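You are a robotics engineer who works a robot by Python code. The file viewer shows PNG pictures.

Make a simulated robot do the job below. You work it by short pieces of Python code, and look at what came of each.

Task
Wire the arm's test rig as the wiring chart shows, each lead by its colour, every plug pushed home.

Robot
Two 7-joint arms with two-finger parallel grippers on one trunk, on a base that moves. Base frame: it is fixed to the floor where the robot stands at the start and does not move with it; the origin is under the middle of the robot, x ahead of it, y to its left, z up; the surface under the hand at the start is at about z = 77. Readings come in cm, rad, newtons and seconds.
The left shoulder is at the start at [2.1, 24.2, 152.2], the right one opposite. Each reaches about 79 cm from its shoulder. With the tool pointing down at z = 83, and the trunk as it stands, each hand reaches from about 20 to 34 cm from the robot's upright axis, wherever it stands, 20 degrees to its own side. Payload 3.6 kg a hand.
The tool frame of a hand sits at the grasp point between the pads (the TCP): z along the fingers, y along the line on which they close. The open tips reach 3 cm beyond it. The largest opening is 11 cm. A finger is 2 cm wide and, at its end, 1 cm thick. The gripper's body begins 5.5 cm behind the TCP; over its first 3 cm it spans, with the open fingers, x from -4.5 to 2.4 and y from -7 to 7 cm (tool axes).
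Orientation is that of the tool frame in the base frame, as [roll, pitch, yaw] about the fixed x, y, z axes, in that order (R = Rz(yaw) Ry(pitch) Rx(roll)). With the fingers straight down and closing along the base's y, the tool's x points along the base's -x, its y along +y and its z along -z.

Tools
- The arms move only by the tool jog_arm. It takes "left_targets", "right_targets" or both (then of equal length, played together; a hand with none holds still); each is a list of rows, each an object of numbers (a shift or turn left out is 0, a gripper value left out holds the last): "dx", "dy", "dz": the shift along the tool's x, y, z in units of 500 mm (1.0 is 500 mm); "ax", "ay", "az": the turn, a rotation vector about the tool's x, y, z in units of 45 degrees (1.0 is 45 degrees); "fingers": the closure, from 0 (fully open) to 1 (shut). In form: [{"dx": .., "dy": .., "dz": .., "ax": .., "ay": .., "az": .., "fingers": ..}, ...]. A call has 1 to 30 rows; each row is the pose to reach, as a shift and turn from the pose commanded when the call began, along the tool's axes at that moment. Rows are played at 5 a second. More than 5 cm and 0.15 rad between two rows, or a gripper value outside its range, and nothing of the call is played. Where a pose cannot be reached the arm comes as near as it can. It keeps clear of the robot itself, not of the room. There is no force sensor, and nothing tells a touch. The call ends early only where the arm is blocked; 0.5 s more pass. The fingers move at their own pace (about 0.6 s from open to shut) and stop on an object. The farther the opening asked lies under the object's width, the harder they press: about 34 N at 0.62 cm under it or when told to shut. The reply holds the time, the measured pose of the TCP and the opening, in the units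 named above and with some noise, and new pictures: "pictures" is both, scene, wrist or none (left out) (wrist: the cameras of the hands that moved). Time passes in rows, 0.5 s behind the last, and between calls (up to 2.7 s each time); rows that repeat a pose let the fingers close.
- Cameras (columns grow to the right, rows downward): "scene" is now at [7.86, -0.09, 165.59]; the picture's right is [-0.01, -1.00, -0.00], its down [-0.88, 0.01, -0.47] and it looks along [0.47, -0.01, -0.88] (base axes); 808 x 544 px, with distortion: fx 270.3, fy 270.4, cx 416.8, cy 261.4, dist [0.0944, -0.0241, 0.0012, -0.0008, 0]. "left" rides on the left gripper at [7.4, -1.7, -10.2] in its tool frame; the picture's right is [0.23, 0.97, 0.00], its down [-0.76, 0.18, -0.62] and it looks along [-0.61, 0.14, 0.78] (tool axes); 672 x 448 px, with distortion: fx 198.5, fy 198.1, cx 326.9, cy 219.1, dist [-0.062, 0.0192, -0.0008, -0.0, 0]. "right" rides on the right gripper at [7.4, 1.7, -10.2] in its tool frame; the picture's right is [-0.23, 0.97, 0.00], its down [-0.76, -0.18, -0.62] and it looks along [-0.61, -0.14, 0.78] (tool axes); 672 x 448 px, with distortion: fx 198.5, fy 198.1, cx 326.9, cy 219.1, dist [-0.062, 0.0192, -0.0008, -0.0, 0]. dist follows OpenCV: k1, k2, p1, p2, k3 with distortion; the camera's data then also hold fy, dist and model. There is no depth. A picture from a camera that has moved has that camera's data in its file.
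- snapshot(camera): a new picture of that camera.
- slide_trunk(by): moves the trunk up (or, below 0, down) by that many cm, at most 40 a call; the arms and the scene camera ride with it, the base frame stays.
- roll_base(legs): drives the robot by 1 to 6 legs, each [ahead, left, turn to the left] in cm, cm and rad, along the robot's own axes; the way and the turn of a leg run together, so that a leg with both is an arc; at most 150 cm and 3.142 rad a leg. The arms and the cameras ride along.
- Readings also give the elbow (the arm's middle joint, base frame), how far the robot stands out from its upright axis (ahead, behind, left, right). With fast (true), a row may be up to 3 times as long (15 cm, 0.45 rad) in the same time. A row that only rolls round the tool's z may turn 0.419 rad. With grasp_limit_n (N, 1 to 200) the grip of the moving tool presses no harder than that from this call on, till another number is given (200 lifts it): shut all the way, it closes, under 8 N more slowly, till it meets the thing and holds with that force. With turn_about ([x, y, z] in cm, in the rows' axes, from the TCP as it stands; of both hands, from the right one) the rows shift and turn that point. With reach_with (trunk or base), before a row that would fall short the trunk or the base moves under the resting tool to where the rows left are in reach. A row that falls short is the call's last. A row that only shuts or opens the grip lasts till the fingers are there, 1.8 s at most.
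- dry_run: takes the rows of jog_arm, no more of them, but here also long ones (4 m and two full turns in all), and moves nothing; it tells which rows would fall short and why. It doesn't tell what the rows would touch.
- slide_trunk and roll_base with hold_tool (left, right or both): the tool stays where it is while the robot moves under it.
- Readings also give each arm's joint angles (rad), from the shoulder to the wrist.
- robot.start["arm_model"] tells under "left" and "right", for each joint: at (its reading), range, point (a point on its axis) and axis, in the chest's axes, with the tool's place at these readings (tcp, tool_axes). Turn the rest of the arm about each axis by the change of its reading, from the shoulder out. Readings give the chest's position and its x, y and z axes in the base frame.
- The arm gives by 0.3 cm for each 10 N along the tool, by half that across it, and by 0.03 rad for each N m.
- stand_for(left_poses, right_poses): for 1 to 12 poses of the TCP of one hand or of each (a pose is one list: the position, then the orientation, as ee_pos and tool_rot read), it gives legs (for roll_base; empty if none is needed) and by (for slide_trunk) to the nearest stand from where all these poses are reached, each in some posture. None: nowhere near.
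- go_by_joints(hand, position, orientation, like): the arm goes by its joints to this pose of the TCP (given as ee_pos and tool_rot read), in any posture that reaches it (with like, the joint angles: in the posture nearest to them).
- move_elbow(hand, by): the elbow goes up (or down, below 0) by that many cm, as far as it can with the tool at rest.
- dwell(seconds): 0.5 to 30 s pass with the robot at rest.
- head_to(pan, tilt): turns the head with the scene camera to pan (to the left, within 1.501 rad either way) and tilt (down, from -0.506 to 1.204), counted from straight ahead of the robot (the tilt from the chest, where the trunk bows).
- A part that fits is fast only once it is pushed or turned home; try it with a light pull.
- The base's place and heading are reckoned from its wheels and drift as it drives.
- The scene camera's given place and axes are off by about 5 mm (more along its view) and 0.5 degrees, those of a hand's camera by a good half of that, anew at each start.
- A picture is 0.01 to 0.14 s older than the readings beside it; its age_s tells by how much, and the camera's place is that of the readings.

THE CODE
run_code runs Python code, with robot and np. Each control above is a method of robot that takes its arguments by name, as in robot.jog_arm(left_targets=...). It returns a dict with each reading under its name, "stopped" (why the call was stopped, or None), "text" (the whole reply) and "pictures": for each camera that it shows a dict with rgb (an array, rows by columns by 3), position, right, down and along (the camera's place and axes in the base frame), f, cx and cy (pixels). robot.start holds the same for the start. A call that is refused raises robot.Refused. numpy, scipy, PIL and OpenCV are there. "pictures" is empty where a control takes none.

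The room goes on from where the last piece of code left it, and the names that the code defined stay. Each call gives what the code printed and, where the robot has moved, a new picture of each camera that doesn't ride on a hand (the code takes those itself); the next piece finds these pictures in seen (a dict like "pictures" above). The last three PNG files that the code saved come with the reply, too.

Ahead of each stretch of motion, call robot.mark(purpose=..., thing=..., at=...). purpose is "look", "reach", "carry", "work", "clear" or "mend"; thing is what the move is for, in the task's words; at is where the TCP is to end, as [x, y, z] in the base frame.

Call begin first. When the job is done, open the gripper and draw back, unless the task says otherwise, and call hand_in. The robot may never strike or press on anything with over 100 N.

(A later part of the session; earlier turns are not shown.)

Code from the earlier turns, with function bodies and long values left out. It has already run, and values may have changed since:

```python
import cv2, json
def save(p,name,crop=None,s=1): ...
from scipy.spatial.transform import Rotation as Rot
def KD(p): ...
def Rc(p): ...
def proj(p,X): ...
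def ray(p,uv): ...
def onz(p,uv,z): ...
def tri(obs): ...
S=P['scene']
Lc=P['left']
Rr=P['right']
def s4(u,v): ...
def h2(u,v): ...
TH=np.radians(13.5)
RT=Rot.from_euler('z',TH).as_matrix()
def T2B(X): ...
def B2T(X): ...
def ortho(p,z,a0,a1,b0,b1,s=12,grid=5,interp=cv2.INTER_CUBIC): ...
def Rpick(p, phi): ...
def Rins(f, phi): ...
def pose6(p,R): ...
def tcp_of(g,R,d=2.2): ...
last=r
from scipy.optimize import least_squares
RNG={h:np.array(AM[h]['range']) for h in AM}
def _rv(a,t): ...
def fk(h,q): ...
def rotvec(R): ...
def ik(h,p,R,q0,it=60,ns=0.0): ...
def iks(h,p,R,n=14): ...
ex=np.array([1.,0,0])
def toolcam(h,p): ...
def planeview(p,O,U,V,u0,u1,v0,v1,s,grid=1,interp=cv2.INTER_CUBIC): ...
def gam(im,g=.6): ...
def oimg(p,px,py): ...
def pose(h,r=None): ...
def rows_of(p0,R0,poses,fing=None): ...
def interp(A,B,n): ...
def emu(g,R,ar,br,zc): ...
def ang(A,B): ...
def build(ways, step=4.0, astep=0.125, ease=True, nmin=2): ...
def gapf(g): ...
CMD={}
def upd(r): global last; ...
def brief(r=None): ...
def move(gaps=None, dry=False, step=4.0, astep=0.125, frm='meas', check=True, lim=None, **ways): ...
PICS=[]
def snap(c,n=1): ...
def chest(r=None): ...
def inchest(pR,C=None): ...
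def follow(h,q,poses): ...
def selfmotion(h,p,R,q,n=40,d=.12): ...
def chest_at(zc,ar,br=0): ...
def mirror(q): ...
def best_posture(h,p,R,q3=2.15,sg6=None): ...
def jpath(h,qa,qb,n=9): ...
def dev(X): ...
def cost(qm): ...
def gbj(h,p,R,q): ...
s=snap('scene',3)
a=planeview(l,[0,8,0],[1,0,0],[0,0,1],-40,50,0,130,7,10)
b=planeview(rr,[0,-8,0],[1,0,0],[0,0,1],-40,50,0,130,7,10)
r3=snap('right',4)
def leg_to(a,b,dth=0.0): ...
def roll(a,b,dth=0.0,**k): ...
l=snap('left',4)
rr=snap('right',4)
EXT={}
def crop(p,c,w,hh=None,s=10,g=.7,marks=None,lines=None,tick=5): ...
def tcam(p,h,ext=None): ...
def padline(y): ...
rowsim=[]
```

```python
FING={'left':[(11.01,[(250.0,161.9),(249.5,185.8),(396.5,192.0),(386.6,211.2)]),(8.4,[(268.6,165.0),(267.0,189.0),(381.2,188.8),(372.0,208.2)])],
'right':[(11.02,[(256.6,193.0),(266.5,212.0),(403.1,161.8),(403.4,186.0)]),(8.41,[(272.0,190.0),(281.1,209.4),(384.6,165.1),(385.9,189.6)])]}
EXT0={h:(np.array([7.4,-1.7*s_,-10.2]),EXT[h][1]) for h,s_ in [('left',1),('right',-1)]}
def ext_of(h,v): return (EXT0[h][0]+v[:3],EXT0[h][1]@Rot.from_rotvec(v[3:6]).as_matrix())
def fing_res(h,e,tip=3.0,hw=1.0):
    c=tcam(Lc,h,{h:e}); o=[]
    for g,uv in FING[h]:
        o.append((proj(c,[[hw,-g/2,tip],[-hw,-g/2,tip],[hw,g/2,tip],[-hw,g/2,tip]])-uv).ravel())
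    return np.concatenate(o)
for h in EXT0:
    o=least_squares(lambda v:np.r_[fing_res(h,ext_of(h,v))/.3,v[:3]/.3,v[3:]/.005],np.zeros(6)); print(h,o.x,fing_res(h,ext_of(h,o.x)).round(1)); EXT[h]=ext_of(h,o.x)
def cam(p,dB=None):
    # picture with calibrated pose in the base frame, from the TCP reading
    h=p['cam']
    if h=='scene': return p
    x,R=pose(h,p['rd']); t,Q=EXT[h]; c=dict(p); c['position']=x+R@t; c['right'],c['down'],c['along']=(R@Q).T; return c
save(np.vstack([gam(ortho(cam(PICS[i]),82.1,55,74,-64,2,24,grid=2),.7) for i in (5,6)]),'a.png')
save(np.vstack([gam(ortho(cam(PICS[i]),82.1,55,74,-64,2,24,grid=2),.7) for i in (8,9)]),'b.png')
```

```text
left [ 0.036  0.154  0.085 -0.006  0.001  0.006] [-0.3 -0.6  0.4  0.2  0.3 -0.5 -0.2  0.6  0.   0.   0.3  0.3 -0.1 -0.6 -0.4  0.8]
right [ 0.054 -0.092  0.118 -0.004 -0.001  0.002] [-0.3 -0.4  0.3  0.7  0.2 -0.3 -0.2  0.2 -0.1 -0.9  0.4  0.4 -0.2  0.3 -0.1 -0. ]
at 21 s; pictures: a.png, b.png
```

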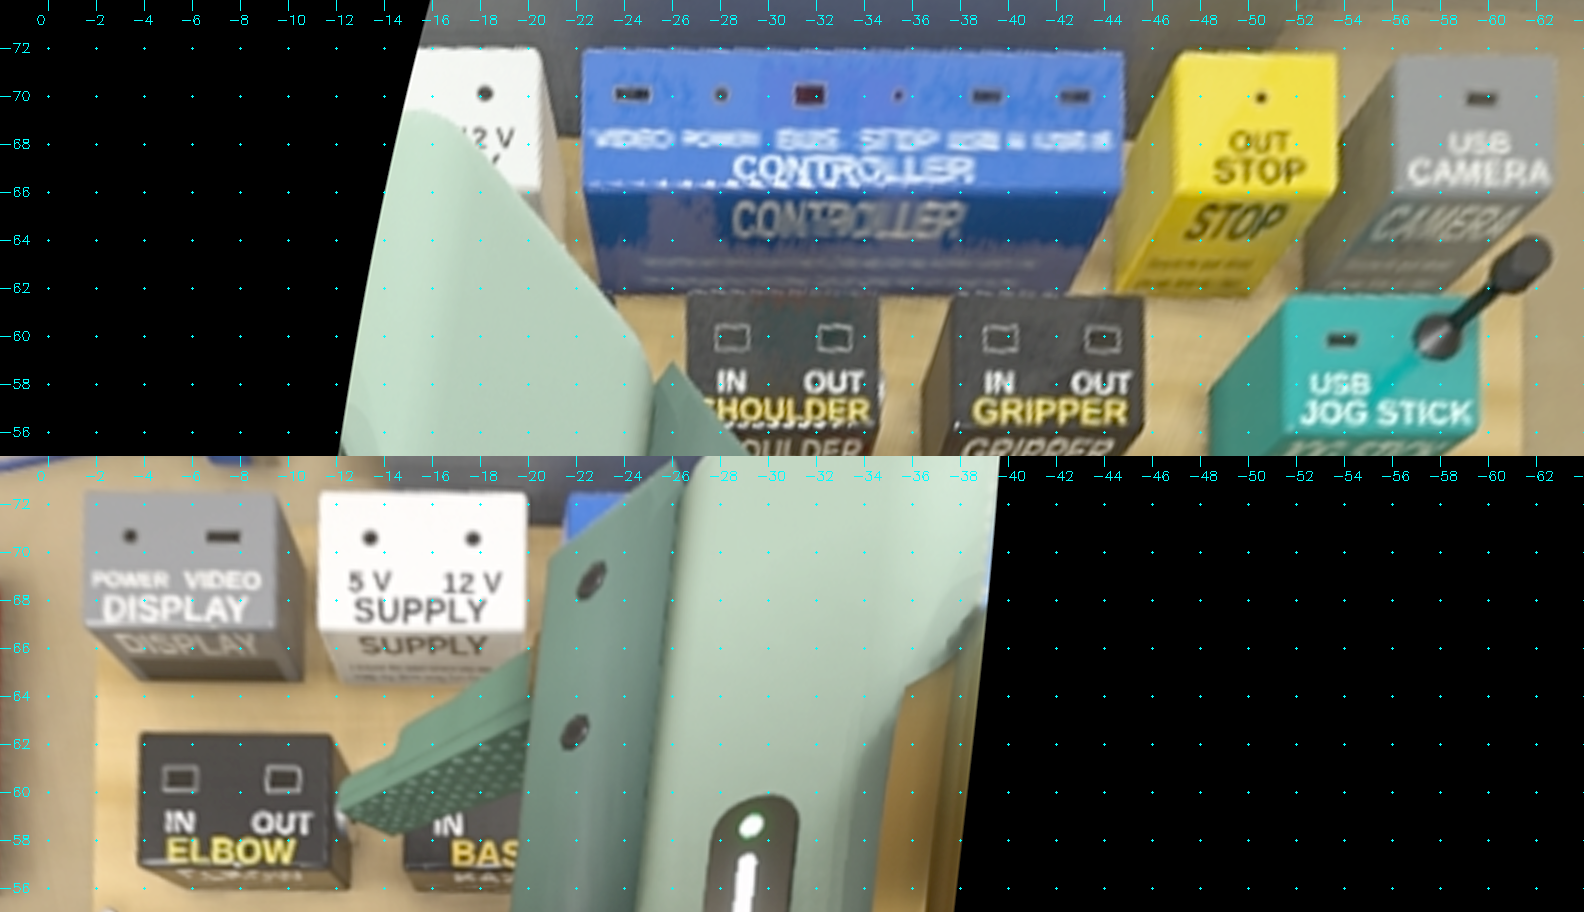

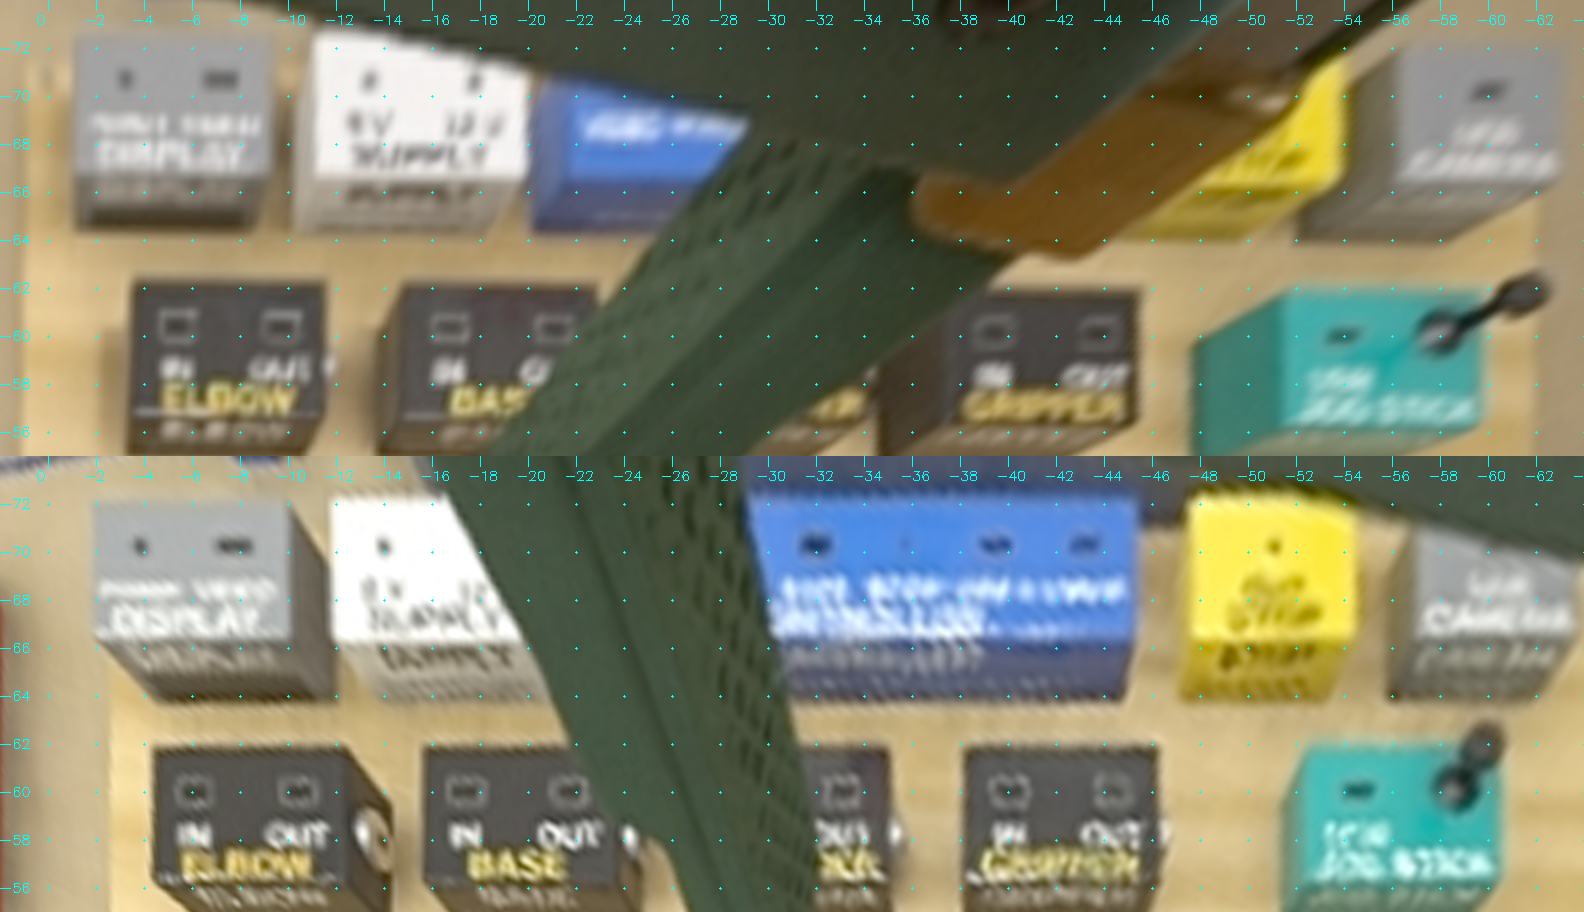

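```python
OBS=[]  # (pic id, name, uv, sigma)
def addo(i,d,off=0,sig=.3):
    c=cam(PICS[i])
    for n,(px,py) in d.items(): OBS.append((i,n,proj(c,T2B([74-(py-off+.5)/24,2-(px+.5)/24,82.1]))[0],sig))
addo(5,dict(V12=(485,93.5),CVID=(632,94),CPOW=(721,95),BUS=(810,95),CSTOP=(898,96),USBA=(987,96),USBB=(1075,97),STOP=(1261,98),CAM=(1481,98.5),SH_IN=(732,337.5),SH_OUT=(834,337.5),GR_IN=(1000,339),GR_OUT=(1102,339),JOG=(1342,340)))
addo(6,dict(DPOW=(130,536.5),DVID=(223.5,537),V5=(370,538),V12=(473,539),EL_IN=(180.5,778.5),EL_OUT=(283,779)),456)
addo(8,dict(DPOW=(125.5,78.5),DVID=(220.5,79),V5=(369.5,80),V12=(475,81),CAM=(1488,91.5),EL_IN=(178.5,325),EL_OUT=(281.5,326),BA_IN=(450,327),BA_OUT=(554,328),GR_IN=(993,333),GR_OUT=(1098,333),JOG=(1343,336)))
addo(9,dict(DPOW=(140,545),DVID=(235,545),V5=(384,545),BUS=(816,544),USBA=(995,544),USBB=(1085,544),STOP=(1274,545),EL_IN=(195,792),EL_OUT=(298,792),BA_IN=(466,791),BA_OUT=(569,791),SH_OUT=(841,792),GR_IN=(1008,792),GR_OUT=(1113,791),JOG=(1359,791)),456)
def add2(i,d,sig=.6):
    for n,uv in d.items(): OBS.append((i,n,np.array(h2(*uv)),sig))
add2(2,dict(DPOW=(1063,598),DVID=(1079,663),V5=(1109,771),V12=(1137,855),t_near=(359,353.5),t_far=(1044.5,286),sBL=(1031,526),wh1=(773,152),wh2=(947,152)))
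add2(8,dict(t_near=(889.5,97),sFL=(663,362),sFR=(109,367),wh0=(400,273),wh1=(901,387),t_corner=(0,0)));OBS.pop()
add2(6,dict(t_far=(998.5,87.5),sFL=(692,208)))
add2(9,dict(sFL=(1089,221),sFR=(561,440),wh0=(818,243),t_corner=(353,350),t_far=(1211,359)))
add2(1,dict(t_corner=(126,233),sFR=(382,521),sFL=(1184,667)))
add2(0,dict(wh1=(1117,429),wh2=(1085,568)))
add2(7,dict(CAM=(370,447),sFR=(622,327),sBR=(373,361)))
add2(5,dict(sFR=(329,109)))
BACK=['DPOW','DVID','V5','V12','CVID','CPOW','BUS','CSTOP','USBA','USBB','STOP','CAM']; FRONT=['EL_IN','EL_OUT','BA_IN','BA_OUT','SH_IN','SH_OUT','GR_IN','GR_OUT','JOG']
def stance_of(p): return tuple(np.round(p['rd']['robot x, y, heading'][:2],0))
MAP=dict(aB=70.2,aF=60.1,zt=82.1,ztab=77.2); LM={}; ST={}; PD={}
def stT(sv):   # base->rig map of a stance: X_rig = Q @ X_base + t
    Q=Rot.from_rotvec([0,0,sv[2]]).as_matrix()@RT.T; piv=np.array([50,-30,0.]); return Q,piv-Rot.from_rotvec([0,0,sv[2]]).as_matrix()@piv+[sv[0],sv[1],0]
def rcam(p,ext=None,sv=None,pd=None):
    h=p['cam']; x,R=pose(h,p['rd']); t,Qe=(ext or EXT)[h]
    sv=ST.get(p.get('st'),np.zeros(3)) if sv is None else sv; pd=PD.get(p['id'],np.zeros(6)) if pd is None else pd
    Q,tt=stT(sv); x=Q@x+tt+pd[:3]; R=cv2.Rodrigues(np.array(pd[3:],float))[0]@Q@R
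    c=dict(p); c['position']=x+R@t; c['right'],c['down'],c['along']=(R@Qe).T; c['tool']=(x,R); return c
for p in PICS: p['st']=0 if p['rd']['time']<20 else 1
for n in set(o[1] for o in OBS):
    ob=[(rcam(PICS[i]),uv) for i,m,uv,s_ in OBS if m==n]
    LM[n]=onz(ob[0][0],[ob[0][1]],82.1)[0] if n in BACK+FRONT else (tri(ob)[0] if len(ob)>1 else onz(ob[0][0],[ob[0][1]],78.5)[0])
EV={h:np.r_[EXT[h][0]-EXT0[h][0],rotvec(EXT0[h][1].T@EXT[h][1])] for h in EXT}
from scipy.sparse import lil_matrix
def lmpos(n,v,M):
    if n in BACK: return np.array([M[0],v[1],M[2]])
    if n in FRONT: return np.array([M[1],v[1],M[2]])
    if n.startswith('t_'): return np.array([v[0],v[1],M[3]])
    if n.startswith('p_'): return np.array([v[0],v[1],M[2]])
    return v
def BA(verbose=True,sp=.08,sr=.002):
    names=sorted(set(o[1] for o in OBS)); pids=sorted(set(o[0] for o in OBS)); sts=sorted(set(PICS[i]['st'] for i in pids))
    x0=np.r_[EV['left'],EV['right'],[MAP[k] for k in('aB','aF','zt','ztab')],np.concatenate([ST.get(s_,np.zeros(3)) for s_ in sts]),np.concatenate([PD.get(i,np.zeros(6)) for i in pids]),np.concatenate([LM[n] for n in names])]
    iS=16;iP=iS+3*len(sts);iL=iP+6*len(pids); ni={n:k for k,n in enumerate(names)}
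    by={i:[o for o in OBS if o[0]==i] for i in pids}; L0=x0[iL:].copy()
    def res(x,det=False):
        ext={'left':ext_of('left',x[:6]),'right':ext_of('right',x[6:12])}; M=x[12:16]; out=[];D=[]
        X=np.array([lmpos(n,x[iL+3*k:iL+3*k+3],M) for k,n in enumerate(names)])
        for k,i in enumerate(pids):
            j=sts.index(PICS[i]['st']); c=rcam(PICS[i],ext,x[iS+3*j:iS+3*j+3],x[iP+6*k:iP+6*k+6]); ob=by[i]
            e=proj(c,X[[ni[o[1]] for o in ob]])-np.array([o[2] for o in ob]); out.append((e/np.array([o[3] for o in ob])[:,None]).ravel()); D.append(e)
        if det: return D,X,ext
        out+=[fing_res('left',ext['left'])/.5,fing_res('right',ext['right'])/.5,x[:12]/np.tile([.3,.3,.3,.005,.005,.005],2),x[iP:iL]/np.tile([sp]*3+[sr]*3,len(pids)),x[iS:iP]/np.tile([3,3,.05],len(sts)),(x[iL:]-L0)/10,[(M[0]-70.2)/.01,(X[ni['V12'],1]+18.2)/.01]]
        return np.concatenate(out)
    r0=res(x0); Sp=lil_matrix((len(r0),len(x0)),dtype=int); row=0
    for k,i in enumerate(pids):
        j=sts.index(PICS[i]['st']); e0=0 if PICS[i]['cam']=='left' else 6
        for o in by[i]:
            for rr_ in(row,row+1):
                Sp[rr_,e0:e0+6]=1;Sp[rr_,12:16]=1;Sp[rr_,iS+3*j:iS+3*j+3]=1;Sp[rr_,iP+6*k:iP+6*k+6]=1;Sp[rr_,iL+3*ni[o[1]]:iL+3*ni[o[1]]+3]=1
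            row+=2
    nf=8*(len(FING['left'])+len(FING['right'])); Sp[row:row+nf,:12]=1; row+=nf
    for k in list(range(12))+list(range(iP,iL))+list(range(iS,iP))+list(range(iL,len(x0))): Sp[row,k]=1;row+=1
    Sp[row,12]=1;Sp[row+1,iL+3*ni['V12']+1]=1
    from scipy.optimize._numdiff import approx_derivative,group_columns
    Sp=Sp.tocsr(); grp=group_columns(Sp); x=x0.copy(); nob=2*len(OBS)
    for it in range(6):
        r0=res(x); J=approx_derivative(res,x,method='2-point',abs_step=1e-5,f0=r0,sparsity=(Sp,grp)).toarray()
        w=np.ones(len(r0)); w[:nob]=1/np.sqrt(1+(r0[:nob]/2.5)**2); H=(J*w[:,None]).T@(J*w[:,None]); dx=-np.linalg.solve(H,J.T@(r0*w*w)); x+=dx
        if np.abs(dx).max()<1e-3: break
    sd=np.sqrt(np.diag(np.linalg.inv(H))); D,X,ext=res(x,True)
    EXT.update(ext);EV['left']=x[:6];EV['right']=x[6:12];MAP.update(zip(('aB','aF','zt','ztab'),x[12:16]))
    for j,s_ in enumerate(sts): ST[s_]=x[iS+3*j:iS+3*j+3]
    for k,i in enumerate(pids): PD[i]=x[iP+6*k:iP+6*k+6]
    for n in names: LM[n]=X[ni[n]]
    if verbose:
        print('ext',x[:12],'\n sd',sd[:12],'\nmap',x[12:16],sd[12:16],'\nst',{k:v.round(3) for k,v in ST.items()})
        for k,i in enumerate(pids): print(i,PICS[i]['cam'][0],len(by[i]),'rms %.2f'%np.sqrt((D[k]**2).mean()),PD[i][:3].round(2),(PD[i][3:]*1000).round(1),[(o[1],e.round(1).tolist()) for o,e in zip(by[i],D[k]) if np.linalg.norm(e)>3*o[3]])
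BA(); print({n:LM[n].round(2).tolist() for n in sorted(LM)})
```

```text
ext [-0.003  0.132  0.064 -0.003  0.003  0.004  0.04  -0.098  0.1   -0.002 -0.001  0.004] 
 sd [0.033 0.033 0.038 0.002 0.002 0.002 0.03  0.03  0.038 0.002 0.002 0.002] 
map [70.2   59.756 81.42  76.74 ] [0.01  0.035 0.08  0.147] 
st {0: array([-0.961, -0.319,  0.004]), 1: array([-0.956, -0.645,  0.008])}
0 l 2 rms 0.10 [ 0.01 -0.    0.01] [ 0.2 -0.2 -0.3] []
1 r 3 rms 0.20 [ 0.03 -0.03 -0.02] [ 0.2 -0.1 -0.8] []
2 l 9 rms 0.17 [ 0.01 -0.   -0.07] [-0.1 -0.4  0.3] []
5 r 15 rms 0.09 [-0.04  0.03 -0.03] [-1.  0.  0.] []
6 l 8 rms 0.11 [ 0.01 -0.07 -0.02] [-0.2  0.1 -0.2] []
7 r 3 rms 0.16 [-0.01  0.07 -0.02] [0.5 0.2 0.5] []
8 l 17 rms 0.45 [-0.04  0.    0.05] [-0.6  0.2  1.4] [('wh1', [0.1, 2.5])]
9 r 20 rms 0.21 [0.02 0.   0.09] [ 0.6 -1.1 -1. ] []
{'BA_IN': [59.76, -17.27, 81.42], 'BA_OUT': [59.76, -21.67, 81.42], 'BUS': [70.2, -32.17, 81.42], 'CAM': [70.2, -61.17, 81.42], 'CPOW': [70.2, -28.34, 81.42], 'CSTOP': [70.2, -35.96, 81.42], 'CVID': [70.2, -24.51, 81.42], 'DPOW': [70.2, -3.39, 81.42], 'DVID': [70.2, -7.43, 81.42], 'EL_IN': [59.76, -5.71, 81.42], 'EL_OUT': [59.76, -10.12, 81.42], 'GR_IN': [59.76, -40.36, 81.42], 'GR_OUT': [59.76, -44.77, 81.42], 'JOG': [59.76, -55.16, 81.42], 'SH_IN': [59.76, -28.83, 81.42], 'SH_OUT': [59.76, -33.22, 81.42], 'STOP': [70.2, -51.62, 81.42], 'USBA': [70.2, -39.79, 81.42], 'USBB': [70.2, -43.59, 81.42], 'V12': [70.2, -18.2, 81.42], 'V5': [70.2, -13.77, 81.42], 'sBL': [73.49, 0.24, 78.06], 'sBR': [73.4, -68.07, 78.27], 'sFL': [54.6, 0.09, 77.9], 'sFR': [54.66, -68.16, 77.89], 't_corner': [29.65, -84.66, 76.74], 't_far': [83.12, 19.05, 76.74], 't_near': [29.89, 19.17, 76.74], 'wh0': [43.84, -27.13, 78.4], 'wh1': [57.97, 29.48, 79.24], 'wh2': [72.99, 29.6, 79.21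]}
at 21 s; pictures: none, as the robot has not moved
```

```python
CUR=1
def R2B(pR):
    Q,t=stT(ST[CUR]); return Q.T@(np.array(pR[0],float)-t),Q.T@pR[1]
def B2R(pR,st=None):
    Q,t=stT(ST[CUR if st is None else st]); return Q@np.array(pR[0],float)+t,Q@pR[1]
def rpose(h): return B2R(pose(h))
_snap=snap
def snap(c,n=3):
    p=_snap(c,n); p['st']=CUR; return p
def top(p,z,ca,cb,ha,hb,s,grid=1,g=.7):
    # top view in the rig frame: right = -b, up = +a; labels give b and a
    im=gam(planeview(rcam(p),[0,0,z],[0,-1,0],[1,0,0],-cb-hb,-cb+hb,ca-ha,ca+ha,s,0),g).copy()
    if grid:
        for a in np.arange(np.ceil((ca-ha)/grid)*grid,ca+ha,grid):
            y=int(round((ca+ha-a)*s)); cv2.putText(im,'%g'%round(a,1),(2,y+4),0,.4,(0,255,255),1)
            for b in np.arange(np.ceil((cb-hb)/grid)*grid,cb+hb,grid): cv2.circle(im,(int(round((cb+hb-b)*s)),y),1,(0,255,255),-1)
        for b in np.arange(np.ceil((cb-hb)/grid)*grid,cb+hb,grid): cv2.putText(im,'%g'%round(b,1),(int(round((cb+hb-b)*s))-10,12),0,.4,(0,255,255),1)
    return im
save(np.hstack([top(PICS[6],77.3,52,-17,3,4,80),top(PICS[7],77.3,52,-60,3,4,80)]),'a.png')
print(rpose('left'),rpose('right'))
```

```text
(array([ 50.83 , -16.967,  89.55 ]), array([[ 0.067,  0.995,  0.071],
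       [ 0.693, -0.098,  0.714],
       [ 0.717,  0.002, -0.697]])) (array([ 50.971, -59.759,  89.57 ]), array([[ 0.069, -0.995,  0.072],
       [-0.693, -0.1  , -0.714],
       [ 0.717, -0.   , -0.697]]))
at 21 s; pictures: a.png
```

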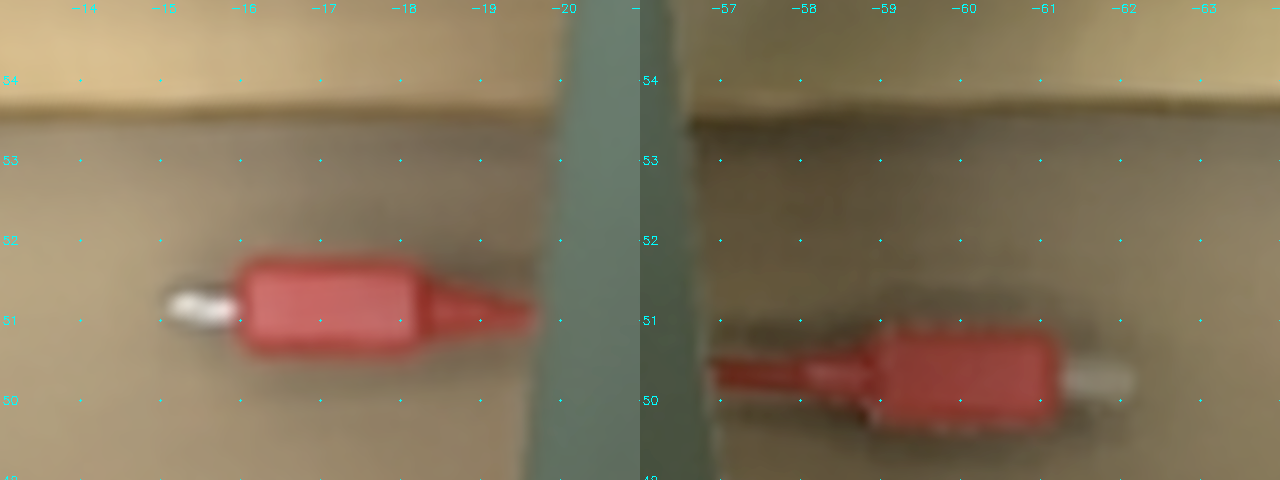

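```python
c=tcam(Lc,'left')
for uv in [(271,550),(988,636),(353,456),(931,544)]:
    v=ray(c,h2(*uv))[0]; print(c['position']+v*(2.4-c['position'][0])/v[0])
def rz(d): return Rot.from_euler('z',d,degrees=True).as_matrix()
PHI=np.radians(46)
def grasp_pose(front,yaw,back=1.65,clear=.08,up=0.0,phi=None,ztab=None):
    # front: (a,b) of the body's front face; yaw: deg of the tool's heading in the rig frame (90 = to the left)
    d=rz(yaw)@ex; R=Rpick(d,phi or PHI); c1=np.array([front[0],front[1],(ztab or MAP['ztab'])+clear+up])-back*d
    return c1-R@[-1,0,3],R
def sim(h,ways,n=6):
    q=np.array(last[h+'_joint angles']); A=inchest(pose(h)); c,Q=chest(); worst=9;el=[]
    for w in ways:
        B=inchest(w)
        for t in follow(h,q,interp(A,B,n)):
            q=t[0]; worst=min(worst,np.min(np.minimum(q-RNG[h][:,0],RNG[h][:,1]-q))); el.append(B2R((c+Q@t[2][3],np.eye(3)))[0])
        A=B
    el=np.array(el); return 'q',q.round(2),'margin',round(worst,2),'elbow b',el[:,1].min().round(0),el[:,1].max().round(0),'z',el[:,2].min().round(0)
def rmove(gaps=None,show=True,**k):
    ways={h:[R2B(w) for w in k.pop(h)] for h in('left','right') if h in k}
    if k.get('dry'):
        for h in ways: print(h,*sim(h,ways[h]))
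    r=move(gaps=gaps,**ways,**k)
    if r is None and not k.get('dry'): raise RuntimeError('dry run failed')
    if r is not None and (r['stopped'] or 'out of reach' in r['text']): raise RuntimeError('fell short')
    if r is not None and show:
        for h in ways:
            x,R=pose(h); print(h,'t',r['time'],'err',(B2R((x,R))[0]-B2R(ways[h][-1])[0]).round(2),(rotvec(R@ways[h][-1][1].T)*1000).round(0),'gap',r[h+'_finger_gap'],'q',np.round(r[h+'_joint angles'],2))
    return r
GL=dict(front=(51.15,-15.95),yaw=82);GR=dict(front=(50.27,-61.25),yaw=-85)
robot.mark(purpose='reach',thing='red lead',at=R2B(grasp_pose(**GL))[0].tolist())
rmove(left=[grasp_pose(**GL,up=5),grasp_pose(**GL,up=1.8)],right=[grasp_pose(**GR,up=5),grasp_pose(**GR,up=1.8)],gaps={'left':2.0,'right':2.0},step=2.5)
l=snap('left');rr=snap('right'); save(np.hstack([l['rgb'],rr['rgb']]),'b.png',None,1.3)
save(np.hstack([top(l,77.3,52,-17,3,4,80),top(rr,77.3,52,-60,3,4,80)]),'a.png')
```

```text
[ 2.4   -5.281 -7.31 ]
[ 2.4    5.207 -7.347]
[ 2.4   -5.284 -5.533]
[ 2.4    5.253 -5.511]
left t 22.5 err [-0.09 -0.16 -0.08] [-0.  2.  5.] gap 1.98 q [ 1.24  0.14 -2.17  1.28  1.71 -2.    0.41]
right t 22.5 err [0.06 0.06 0.09] [3. 2. 5.] gap 2.03 q [ 1.24  0.15 -2.17  1.3   1.75 -2.01  0.47]
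at 23 s; pictures: scene, b.png, a.png
```

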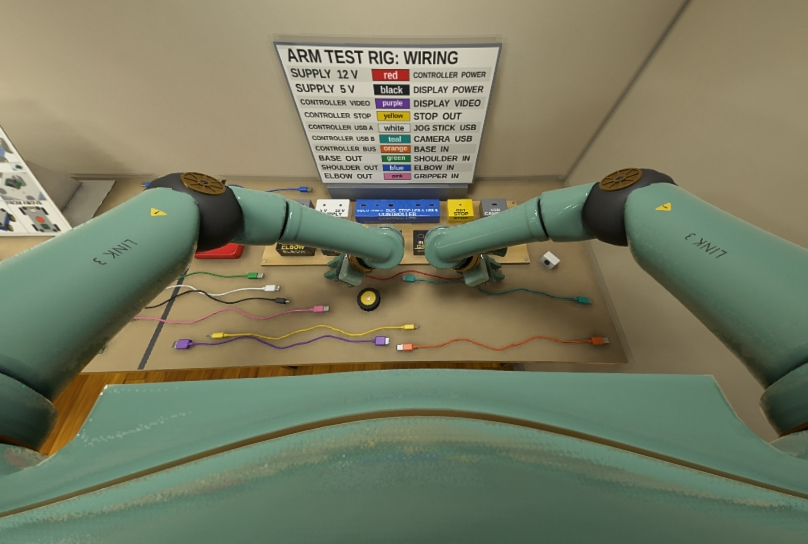

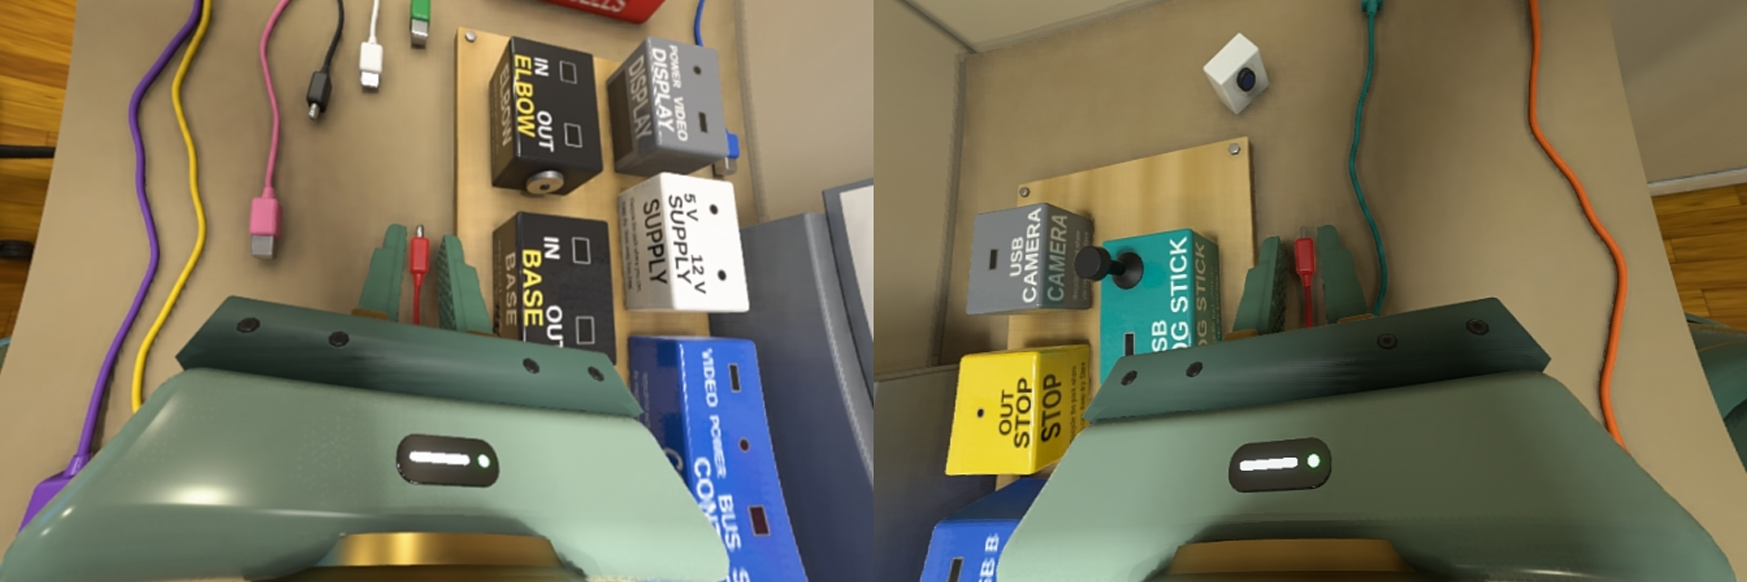

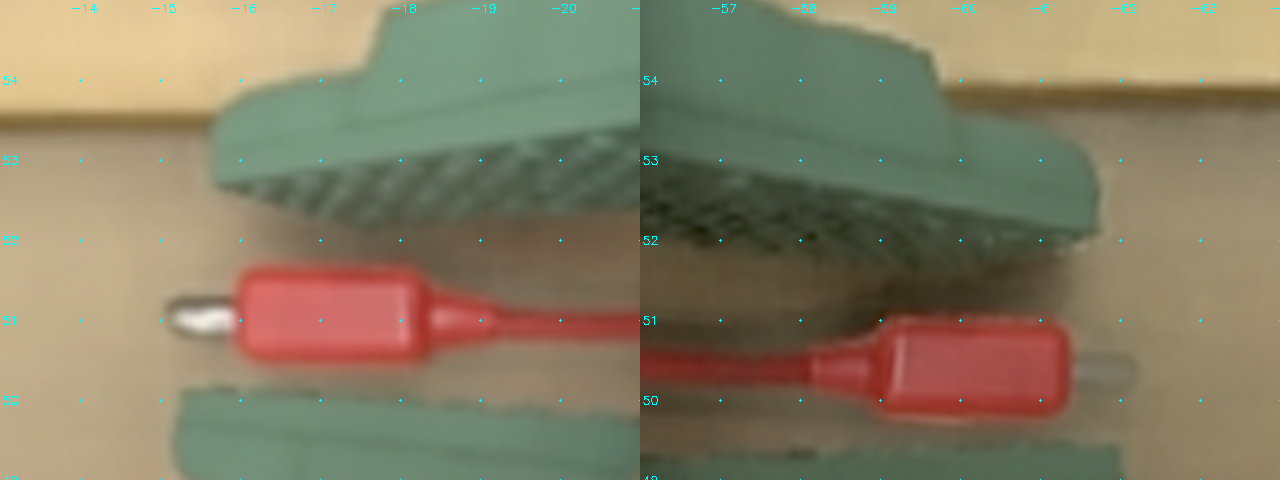

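```python
SOCK=dict(DPOW='barrel',V5='barrel',V12='barrel',CPOW='barrel',DVID='hdmi',CVID='hdmi',BUS='bus',CSTOP='jack',STOP='jack',USBA='usb',USBB='usb',CAM='usb',JOG='usb',**{n:'bus' for n in FRONT[:-1]})
SSZ=dict(barrel=(.66,.66),jack=(.45,.45),usb=(1.28,.55),hdmi=(1.5,.55),bus=(1.3,.95))
SR=25
def rect(c,X,hw,hh,U=(0,-1,0),V=(1,0,0)):
    W=2*int(round(hw*SR))+1;H=2*int(round(hh*SR))+1
    uu,vv=np.meshgrid((np.arange(W)-W//2)/SR,-(np.arange(H)-H//2)/SR)
    uv=proj(c,X+uu.reshape(-1,1)*np.array(U)+vv.reshape(-1,1)*np.array(V)).reshape(H,W,2).astype(np.float32)
    Hh,Ww=c['rgb'].shape[:2]
    if uv[...,0].min()<1 or uv[...,1].min()<1 or uv[...,0].max()>Ww-2 or uv[...,1].max()>Hh-2: return None
    if 'gray' not in c: c['gray']=c['rgb'].astype(np.float32)@np.array([.35,.5,.15],np.float32)
    return cv2.remap(c['gray'],uv[...,0],uv[...,1],cv2.INTER_CUBIC)
def sock_tmpl(n):
    k=SOCK[n];w,h=SSZ[k]; W=2*int((w/2+.38)*SR)+1;H=2*int((h/2+.38)*SR)+1
    uu,vv=np.meshgrid((np.arange(W)-W//2)/SR,(np.arange(H)-H//2)/SR)
    d=np.hypot(uu,vv)-w/2 if k in('barrel','jack') else np.maximum(abs(uu)-w/2,abs(vv)-h/2)
    T=np.exp(-((d-.04)/.09)**2) if (n in FRONT and k=='bus') else 1/(1+np.exp(-d/.05))
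    return T.astype(np.float32)
FEAT={n:sock_tmpl(n) for n in SOCK}; FILLED=set()
def match(c,n,m=.4):
    T=FEAT[n];I=rect(c,LM[n],(T.shape[1]//2)/SR+m,(T.shape[0]//2)/SR+m)
    if I is None or c['position'][2]<LM[n][2]+1.5: return None
    C=cv2.matchTemplate(I,T,cv2.TM_CCOEFF_NORMED); y,x=np.unravel_index(C.argmax(),C.shape)
    if not(0<y<C.shape[0]-1 and 0<x<C.shape[1]-1): return None
    f=lambda a,b,c_:.5*(a-c_)/(a-2*b+c_-1e-9)
    dx=(x+f(*C[y,x-1:x+2])-C.shape[1]//2)/SR; dy=(y+f(*C[y-1:y+2,x])-C.shape[0]//2)/SR
    return C[y,x],np.array([-dy,-dx,0]),I[y:y+T.shape[0],x:x+T.shape[1]].std()
def auto(p,m=.4,thr=.72,verbose=True):
    global OBS
    c=rcam(p); new=[]
    for n in FEAT:
        if n in FILLED and p['id']>FILLAT.get(n,0): continue
        o=match(c,n,m)
        if o and o[0]>(thr-.12 if (n in FRONT[:-1]) else thr) and o[2]>4: new.append((n,o))
    if len(new)>=4:
        med=np.median([o[1] for n,o in new],0); new=[(n,o) for n,o in new if np.linalg.norm(o[1]-med)<max(.3,.6*m)]
    nn=set(n for n,o in new); OBS=[o for o in OBS if not(o[0]==p['id'] and o[1] in nn)]
    for n,o in new: OBS.append((p['id'],n,proj(c,LM[n]+o[1])[0],.25 if n in SOCK else .35))
    if verbose: print(p['id'],p['cam'],len(new),'median',np.median([o[1] for n,o in new],0).round(2) if new else None,[(n,round(float(o[0]),2)) for n,o in new if n in SOCK])
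FILLAT={}
for i in (5,6,7,2,10,11): auto(PICS[i])
def add13(i,d,off=0):
    for n,(x,y) in d.items(): OBS.append((i,n,np.array([(x+.5)/1.3-.5-off,(y+.5)/1.3-.5]),.7))
add13(10,dict(sFL=(470,37)));add13(11,dict(sFR=(1234,149),sBR=(1024,191.5)),672)
BA()
save(np.vstack([top(PICS[10],MAP['zt'],64,-20,9,20,36,grid=2),top(PICS[11],MAP['zt'],64,-48,9,20,36,grid=2)]),'a.png')
```

```text
5 right 14 median [0.01 0.01 0.  ] [('V12', 0.99), ('CPOW', 0.89), ('CVID', 0.88), ('BUS', 0.9), ('CSTOP', 0.84), ('STOP', 0.99), ('USBA', 0.94), ('USBB', 0.95), ('CAM', 0.98), ('JOG', 0.98), ('SH_IN', 0.9), ('SH_OUT', 0.85), ('GR_IN', 0.86), ('GR_OUT', 0.85)]
6 left 6 median [0.02 0.01 0.  ] [('DPOW', 0.98), ('V5', 0.99), ('V12', 0.99), ('DVID', 0.98), ('EL_IN', 0.85), ('EL_OUT', 0.89)]
7 right 1 median [ 0.06 -0.03  0.  ] [('CAM', 0.99)]
2 left 4 median [-0.04  0.04  0.  ] [('DPOW', 0.99), ('V5', 0.99), ('V12', 1.0), ('DVID', 0.98)]
10 left 11 median [-0.08 -0.01  0.  ] [('DPOW', 0.99), ('V5', 1.0), ('V12', 0.99), ('CPOW', 0.84), ('DVID', 0.99), ('CVID', 0.85), ('BUS', 0.86), ('EL_IN', 0.91), ('EL_OUT', 0.93), ('BA_IN', 0.92), ('BA_OUT', 0.95)]
11 right 1 median [ 0.25 -0.04  0.  ] [('JOG', 0.81)]
ext [-0.006  0.136  0.057 -0.003  0.003  0.003  0.039 -0.1    0.098 -0.002 -0.001  0.003] 
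 sd [0.028 0.029 0.036 0.001 0.002 0.001 0.029 0.028 0.036 0.002 0.001 0.002] 
map [70.2   59.766 81.468 76.784] [0.01  0.028 0.062 0.135] 
st {0: array([-0.942, -0.341,  0.003]), 1: array([-0.924, -0.597,  0.006])}
0 l 2 rms 0.12 [ 0.01 -0.01  0.01] [ 0.2 -0.2 -0.5] []
1 r 3 rms 0.20 [ 0.03 -0.03 -0.01] [ 0.1 -0.3 -0.7] []
2 l 9 rms 0.13 [ 0.   -0.02 -0.04] [-0.6 -0.4  0.1] []
5 r 15 rms 0.08 [-0.04  0.04  0.01] [-1.4 -0.  -0.1] []
6 l 8 rms 0.12 [-0.04 -0.1  -0.03] [-0.6  0.1  0.3] []
7 r 3 rms 0.07 [ 0.01  0.07 -0.01] [ 0.4 -0.   0.8] []
8 l 17 rms 0.47 [-0.04  0.01  0.06] [-0.7  0.1  1.4] [('wh1', [0.1, 2.7])]
9 r 20 rms 0.22 [0.03 0.01 0.11] [ 0.7 -1.3 -0.8] []
10 l 12 rms 0.04 [ 0.09  0.   -0.02] [ 0.9 -0.3  0.2] []
11 r 3 rms 0.18 [-0.06  0.03 -0.1 ] [0.2 0.5 0. ] []
at 23 s; pictures: a.png
```

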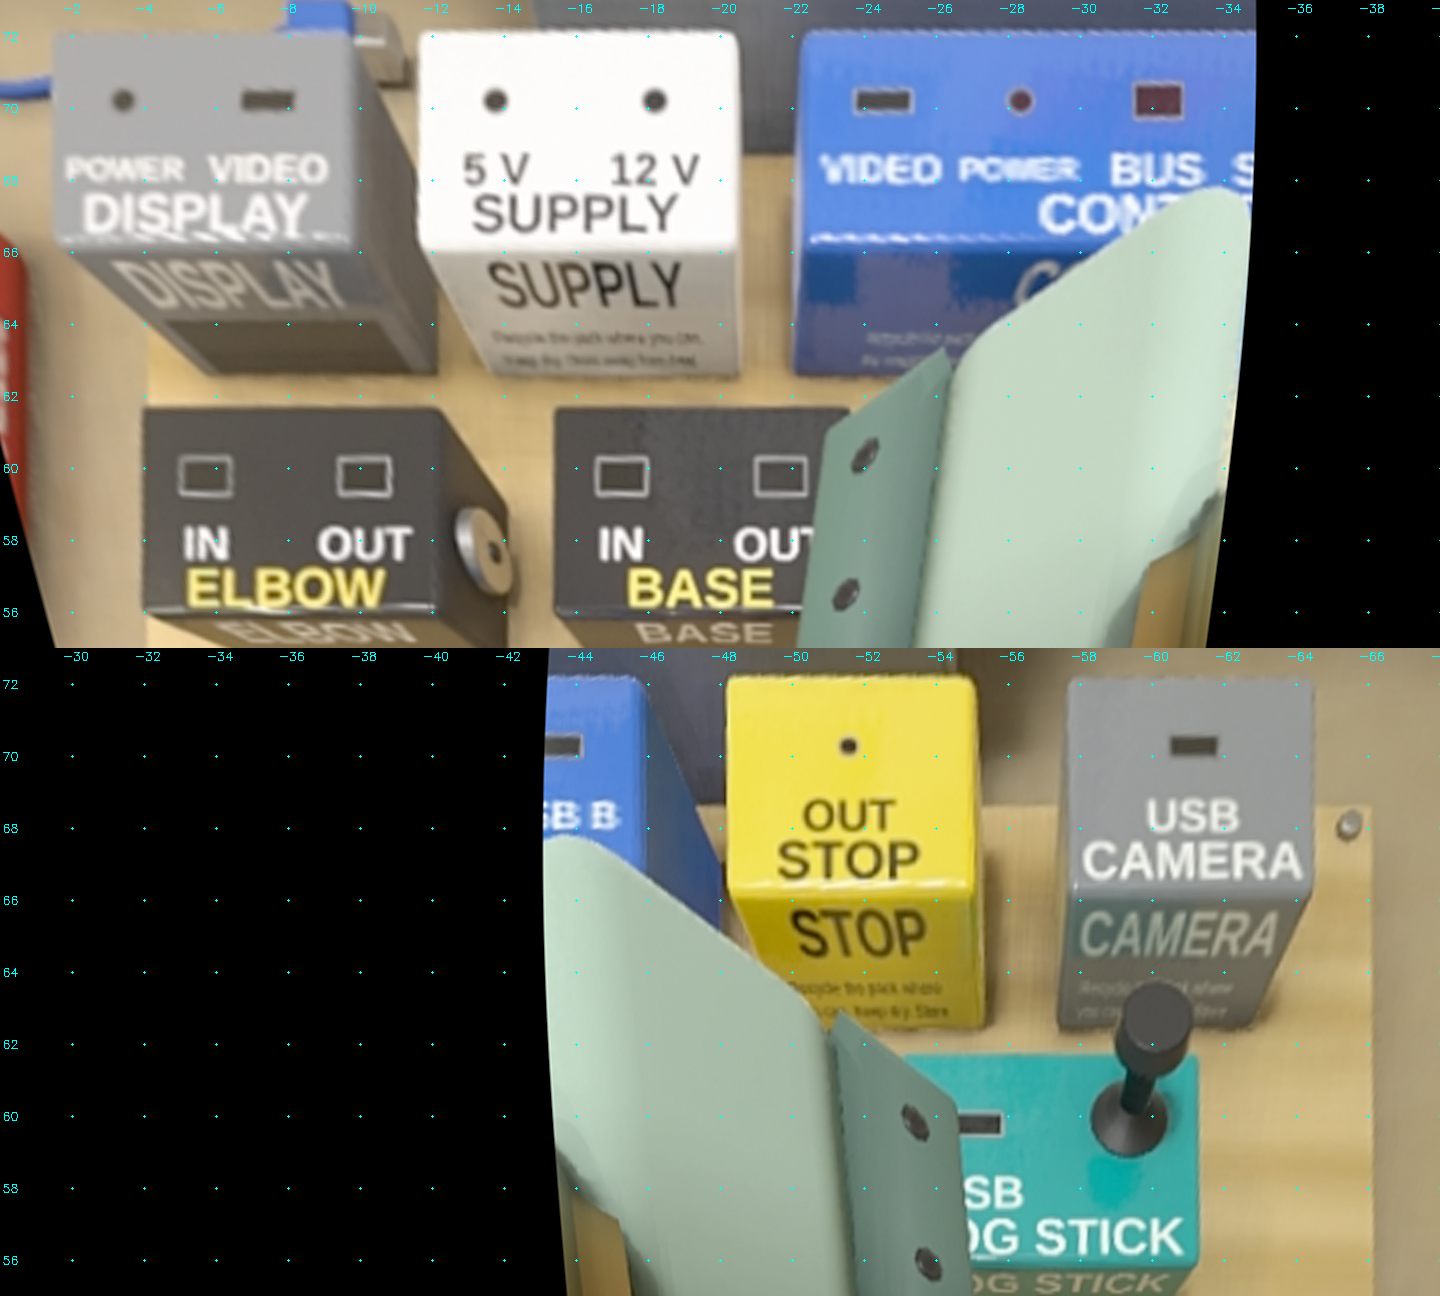

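```python
def addtext(i,lst,aoff=-2.45,hw=1.0,hh=1.15):
    c=rcam(PICS[i])
    for row,b in lst:
        n='p_%s%.1f'%(row,b); X=np.array([MAP['a'+row]+aoff,b,MAP['zt']]); T=rect(c,X,hw,hh)
        FEAT[n]=T; LM[n]=X; OBS.append((i,n,proj(c,X)[0],.2))
addtext(10,[('B',b) for b in(-3.2,-5.3,-7.4,-13.9,-16,-18.2,-24,-26.5,-29)]+[('F',b) for b in(-5.8,-8,-10.2,-17.4,-19.6)])
addtext(11,[('B',b) for b in(-50.6,-52.6,-59.8,-62)]+[('F',b) for b in(-56.6,-59)])
addtext(5,[('B',b) for b in(-32,-35,-38,-41,-43.8)]+[('F',b) for b in(-30,-32.8,-40.3,-42.5,-44.7)])
for i in (5,6,7,2,10,11,8,9): auto(PICS[i],m=.3,verbose=False)
BA()
for p in PICS:
    if p['id'] in PD:
        c=rcam(p); Q,t=stT(ST[p['st']]); h=p['cam']; Rt=c['tool'][1]
        given=Q@p['position']+t+Rt@(EXT[h][0]-EXT0[h][0])
        cc,QQ=chest(p['rd']); x,R,_,_=fk(h,p['rd'][h+'_joint angles']); xf=Q@(cc+QQ@x)+t
        print(p['id'],h,'BA-given',(c['position']-given).round(2),'BA-reading',PD[p['id']][:3].round(2),'BA-fk',(c['tool'][0]-xf).round(2))
```

```text
ext [-0.005  0.144  0.053 -0.003  0.003  0.003  0.034 -0.116  0.093 -0.002  0.     0.003] 
 sd [0.027 0.028 0.035 0.001 0.001 0.001 0.027 0.026 0.035 0.001 0.001 0.001] 
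map [70.2   59.769 81.442 76.761] [0.01  0.025 0.059 0.131] 
st {0: array([-0.961, -0.353,  0.003]), 1: array([-0.926, -0.599,  0.006])}
0 l 2 rms 0.12 [ 0.01 -0.01  0.01] [ 0.2 -0.2 -0.5] []
1 r 3 rms 0.18 [ 0.04 -0.04 -0.  ] [-0.2 -0.4 -0.8] []
2 l 12 rms 0.14 [ 0.02 -0.03 -0.04] [-0.2 -0.2  0.4] []
5 r 34 rms 0.10 [-0.06  0.06  0.04] [-1.3  0.1  0.2] []
6 l 19 rms 0.08 [-0.04 -0.1  -0.04] [-0.5  0.4  0.5] []
7 r 6 rms 0.04 [ 0.    0.07 -0.01] [ 0.4 -0.   0.9] []
8 l 29 rms 0.37 [-0.05  0.    0.08] [ 0.1 -0.2  1.7] [('wh1', [0.0, 2.6])]
9 r 36 rms 0.17 [0.04 0.01 0.1 ] [ 0.1 -1.2 -1.5] []
10 l 26 rms 0.07 [ 0.08  0.01 -0.02] [0.8 0.1 0.1] []
11 r 11 rms 0.09 [-0.04  0.02 -0.13] [-0.1  1.6 -0.7] []
0 left BA-given [0.07 0.07 0.08] BA-reading [ 0.01 -0.01  0.01] BA-fk [ 0.06 -0.02  0.03]
1 right BA-given [-0.01 -0.18  0.16] BA-reading [ 0.04 -0.04 -0.  ] BA-fk [ 0.13 -0.13 -0.02]
2 left BA-given [0.2  0.02 0.13] BA-reading [ 0.02 -0.03 -0.04] BA-fk [ 0.11 -0.34  0.07]
5 right BA-given [-0.07 -0.02  0.12] BA-reading [-0.06  0.06  0.04] BA-fk [ 0.05 -0.18  0.03]
6 left BA-given [0.17 0.1  0.14] BA-reading [-0.04 -0.1  -0.04] BA-fk [ 0.09 -0.02  0.03]
7 right BA-given [0.06 0.04 0.01] BA-reading [ 0.    0.07 -0.01] BA-fk [ 0.08 -0.   -0.03]
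8 left BA-given [0.18 0.19 0.22] BA-reading [-0.05  0.    0.08] BA-fk [0.1  0.15 0.06]
9 right BA-given [-0.14 -0.06  0.17] BA-reading [0.04 0.01 0.1 ] BA-fk [ 0.02 -0.09  0.06]
10 left BA-given [0.2  0.05 0.01] BA-reading [ 0.08  0.01 -0.02] BA-fk [ 0.04 -0.03 -0.02]
11 right BA-given [ 0.1  -0.09  0.01] BA-reading [-0.04  0.02 -0.13] BA-fk [ 0.11 -0.   -0.04]
at 23 s; pictures: none, as the robot has not moved
```

```python
def sweep(i,j,ca,cb,ha,hb,zs):
    ci,cj=rcam(PICS[i]),rcam(PICS[j]);sc=[]
    for z in zs:
        A=planeview(ci,[0,0,z],[0,-1,0],[1,0,0],-cb-hb,-cb+hb,ca-ha,ca+ha,20,0).astype(np.float32);B=planeview(cj,[0,0,z],[0,-1,0],[1,0,0],-cb-hb,-cb+hb,ca-ha,ca+ha,20,0).astype(np.float32)
        A=cv2.GaussianBlur(A,(0,0),2)-cv2.GaussianBlur(A,(0,0),10);B=cv2.GaussianBlur(B,(0,0),2)-cv2.GaussianBlur(B,(0,0),10); sc.append((A*B).sum()/np.sqrt((A*A).sum()*(B*B).sum()))
    k=int(np.argmax(sc)); return round(zs[k],2),round(float(sc[k]),2)
zs=np.arange(76.2,77.9,.03)
print(sweep(6,10,35.5,-10,3,5,zs),sweep(6,10,41,-6,2,5,zs),sweep(7,11,33,-68,2,5,zs),sweep(7,11,45,-70,2,4,zs),sweep(5,11,45,-66,2,3,zs),sweep(2,6,45,8,5,3,zs),sweep(0,8,36,0,4,5,zs))
l,rr=PICS[10],PICS[11]
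save(np.hstack([top(l,77.35,51,-17,2,3,110),top(rr,77.35,50.3,-60,2,3,110)]),'a.png')
```

```text
(np.float64(76.8), 0.96) (np.float64(76.98), 0.93) (np.float64(76.83), 0.96) (np.float64(76.83), 0.81) (np.float64(76.8), 0.84) (np.float64(77.04), 0.61) (np.float64(76.65), 0.79)
at 23 s; pictures: a.png
```

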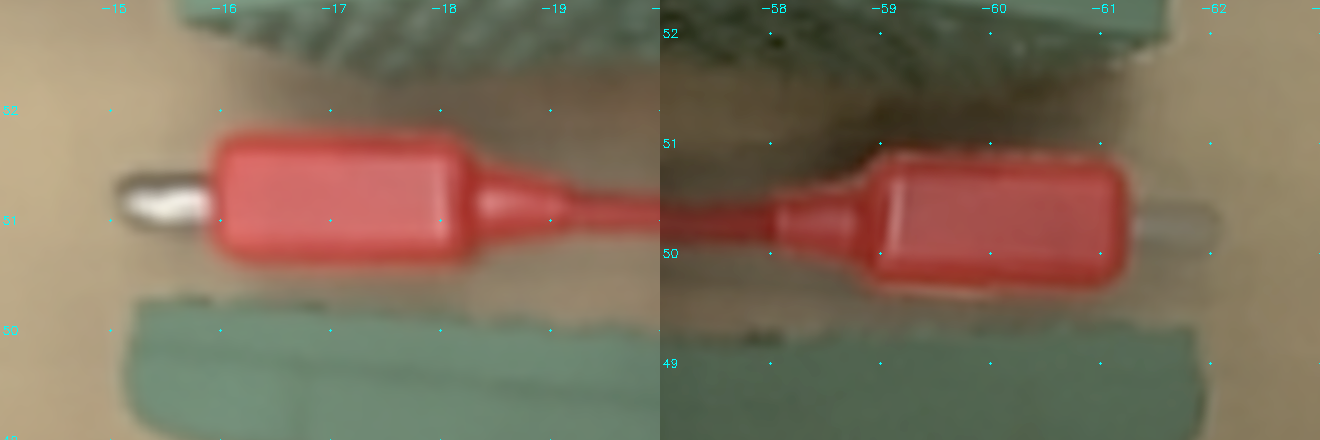

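```python
ZT=76.68
def believe(p):
    CMD[p['cam']]=R2B(rcam(p)['tool'])
def cmdr(h): return B2R(CMD[h])
def play(paths,fing=None,lim=None):
    # paths: {hand:[(p,R) in the rig frame]} row by row, from the believed commanded pose
    kw={h+'_targets':rows_of(*CMD[h],[R2B(w) for w in paths[h]],(fing or {}).get(h)) for h in paths}
    if lim: kw['grasp_limit_n']=lim
    r=robot.jog_arm(**kw); upd(r)
    for h in paths:
        CMD[h]=R2B(paths[h][-1]); x,R=rpose(h)
        print(h,'t',r['time'],'read-cmd',(x-paths[h][-1][0]).round(2),(rotvec(R@paths[h][-1][1].T)*1000).round(0),'gap',r[h+'_finger_gap'])
    if r['stopped'] or 'out of reach' in r['text']: print('!!',r['text'])
    return r
believe(PICS[10]);believe(PICS[11])
G={'left':grasp_pose((51.15,-15.95),82,ztab=ZT),'right':grasp_pose((50.25,-61.22),-85,ztab=ZT)}
def grip(G):
    paths={};fg={}
    for h in G:
        A=cmdr(h); B=G[h]; mid=(B[0]+[0,0,.8],B[1]); paths[h]=[mid,(B[0]+[0,0,.2],B[1]),B,B,B]; fg[h]=[None,None,None,None,1.0]
    return play(paths,fg)
grip(G)
l=snap('left');rr=snap('right')
for p in(l,rr): auto(p,verbose=False)
BA(False)
def PF(phi=None):
    f=phi or PHI; return np.array([np.cos(f),0,np.sin(f)]),np.array([np.sin(f),0,-np.cos(f)])   # plug axis and its up side, in tool axes
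def handview(p,O,s=110,u0=-3.5,u1=2,hv=1.8,g=.7,phi=None):
    pp,nn=PF(phi); return gam(planeview(tcam(p,p['cam']),O,pp,[0,1,0],u0,u1,-hv,hv,s,.5),g)
for p in(l,rr):
    h=p['cam']; x,R=rcam(p)['tool']; print(h,'tool-cmd',x-G[h][0],'corner z',(x+R@[-1,0,3])[2],PD.get(p['id']))
pp,nn=PF(); O=np.array([-1,0,3])+1.65*pp+(.55-.08)*nn
save(np.hstack([handview(l,O),handview(rr,O)]),'a.png')
```

```text
left t 23.9 read-cmd [-0.28 -0.07  0.31] [ 4. -2. -5.] gap 1.09
right t 23.9 read-cmd [-0.18 -0.    0.29] [-5. -1.  0.] gap 1.09
left tool-cmd [-0.203 -0.075  0.231] corner z 76.99711611078699 [ 0.037 -0.009 -0.076  0.     0.     0.   ]
right tool-cmd [-0.053 -0.009  0.227] corner z 76.99400833618598 [ 0.071 -0.007 -0.059  0.     0.002 -0.001]
at 24 s; pictures: scene, a.png
```

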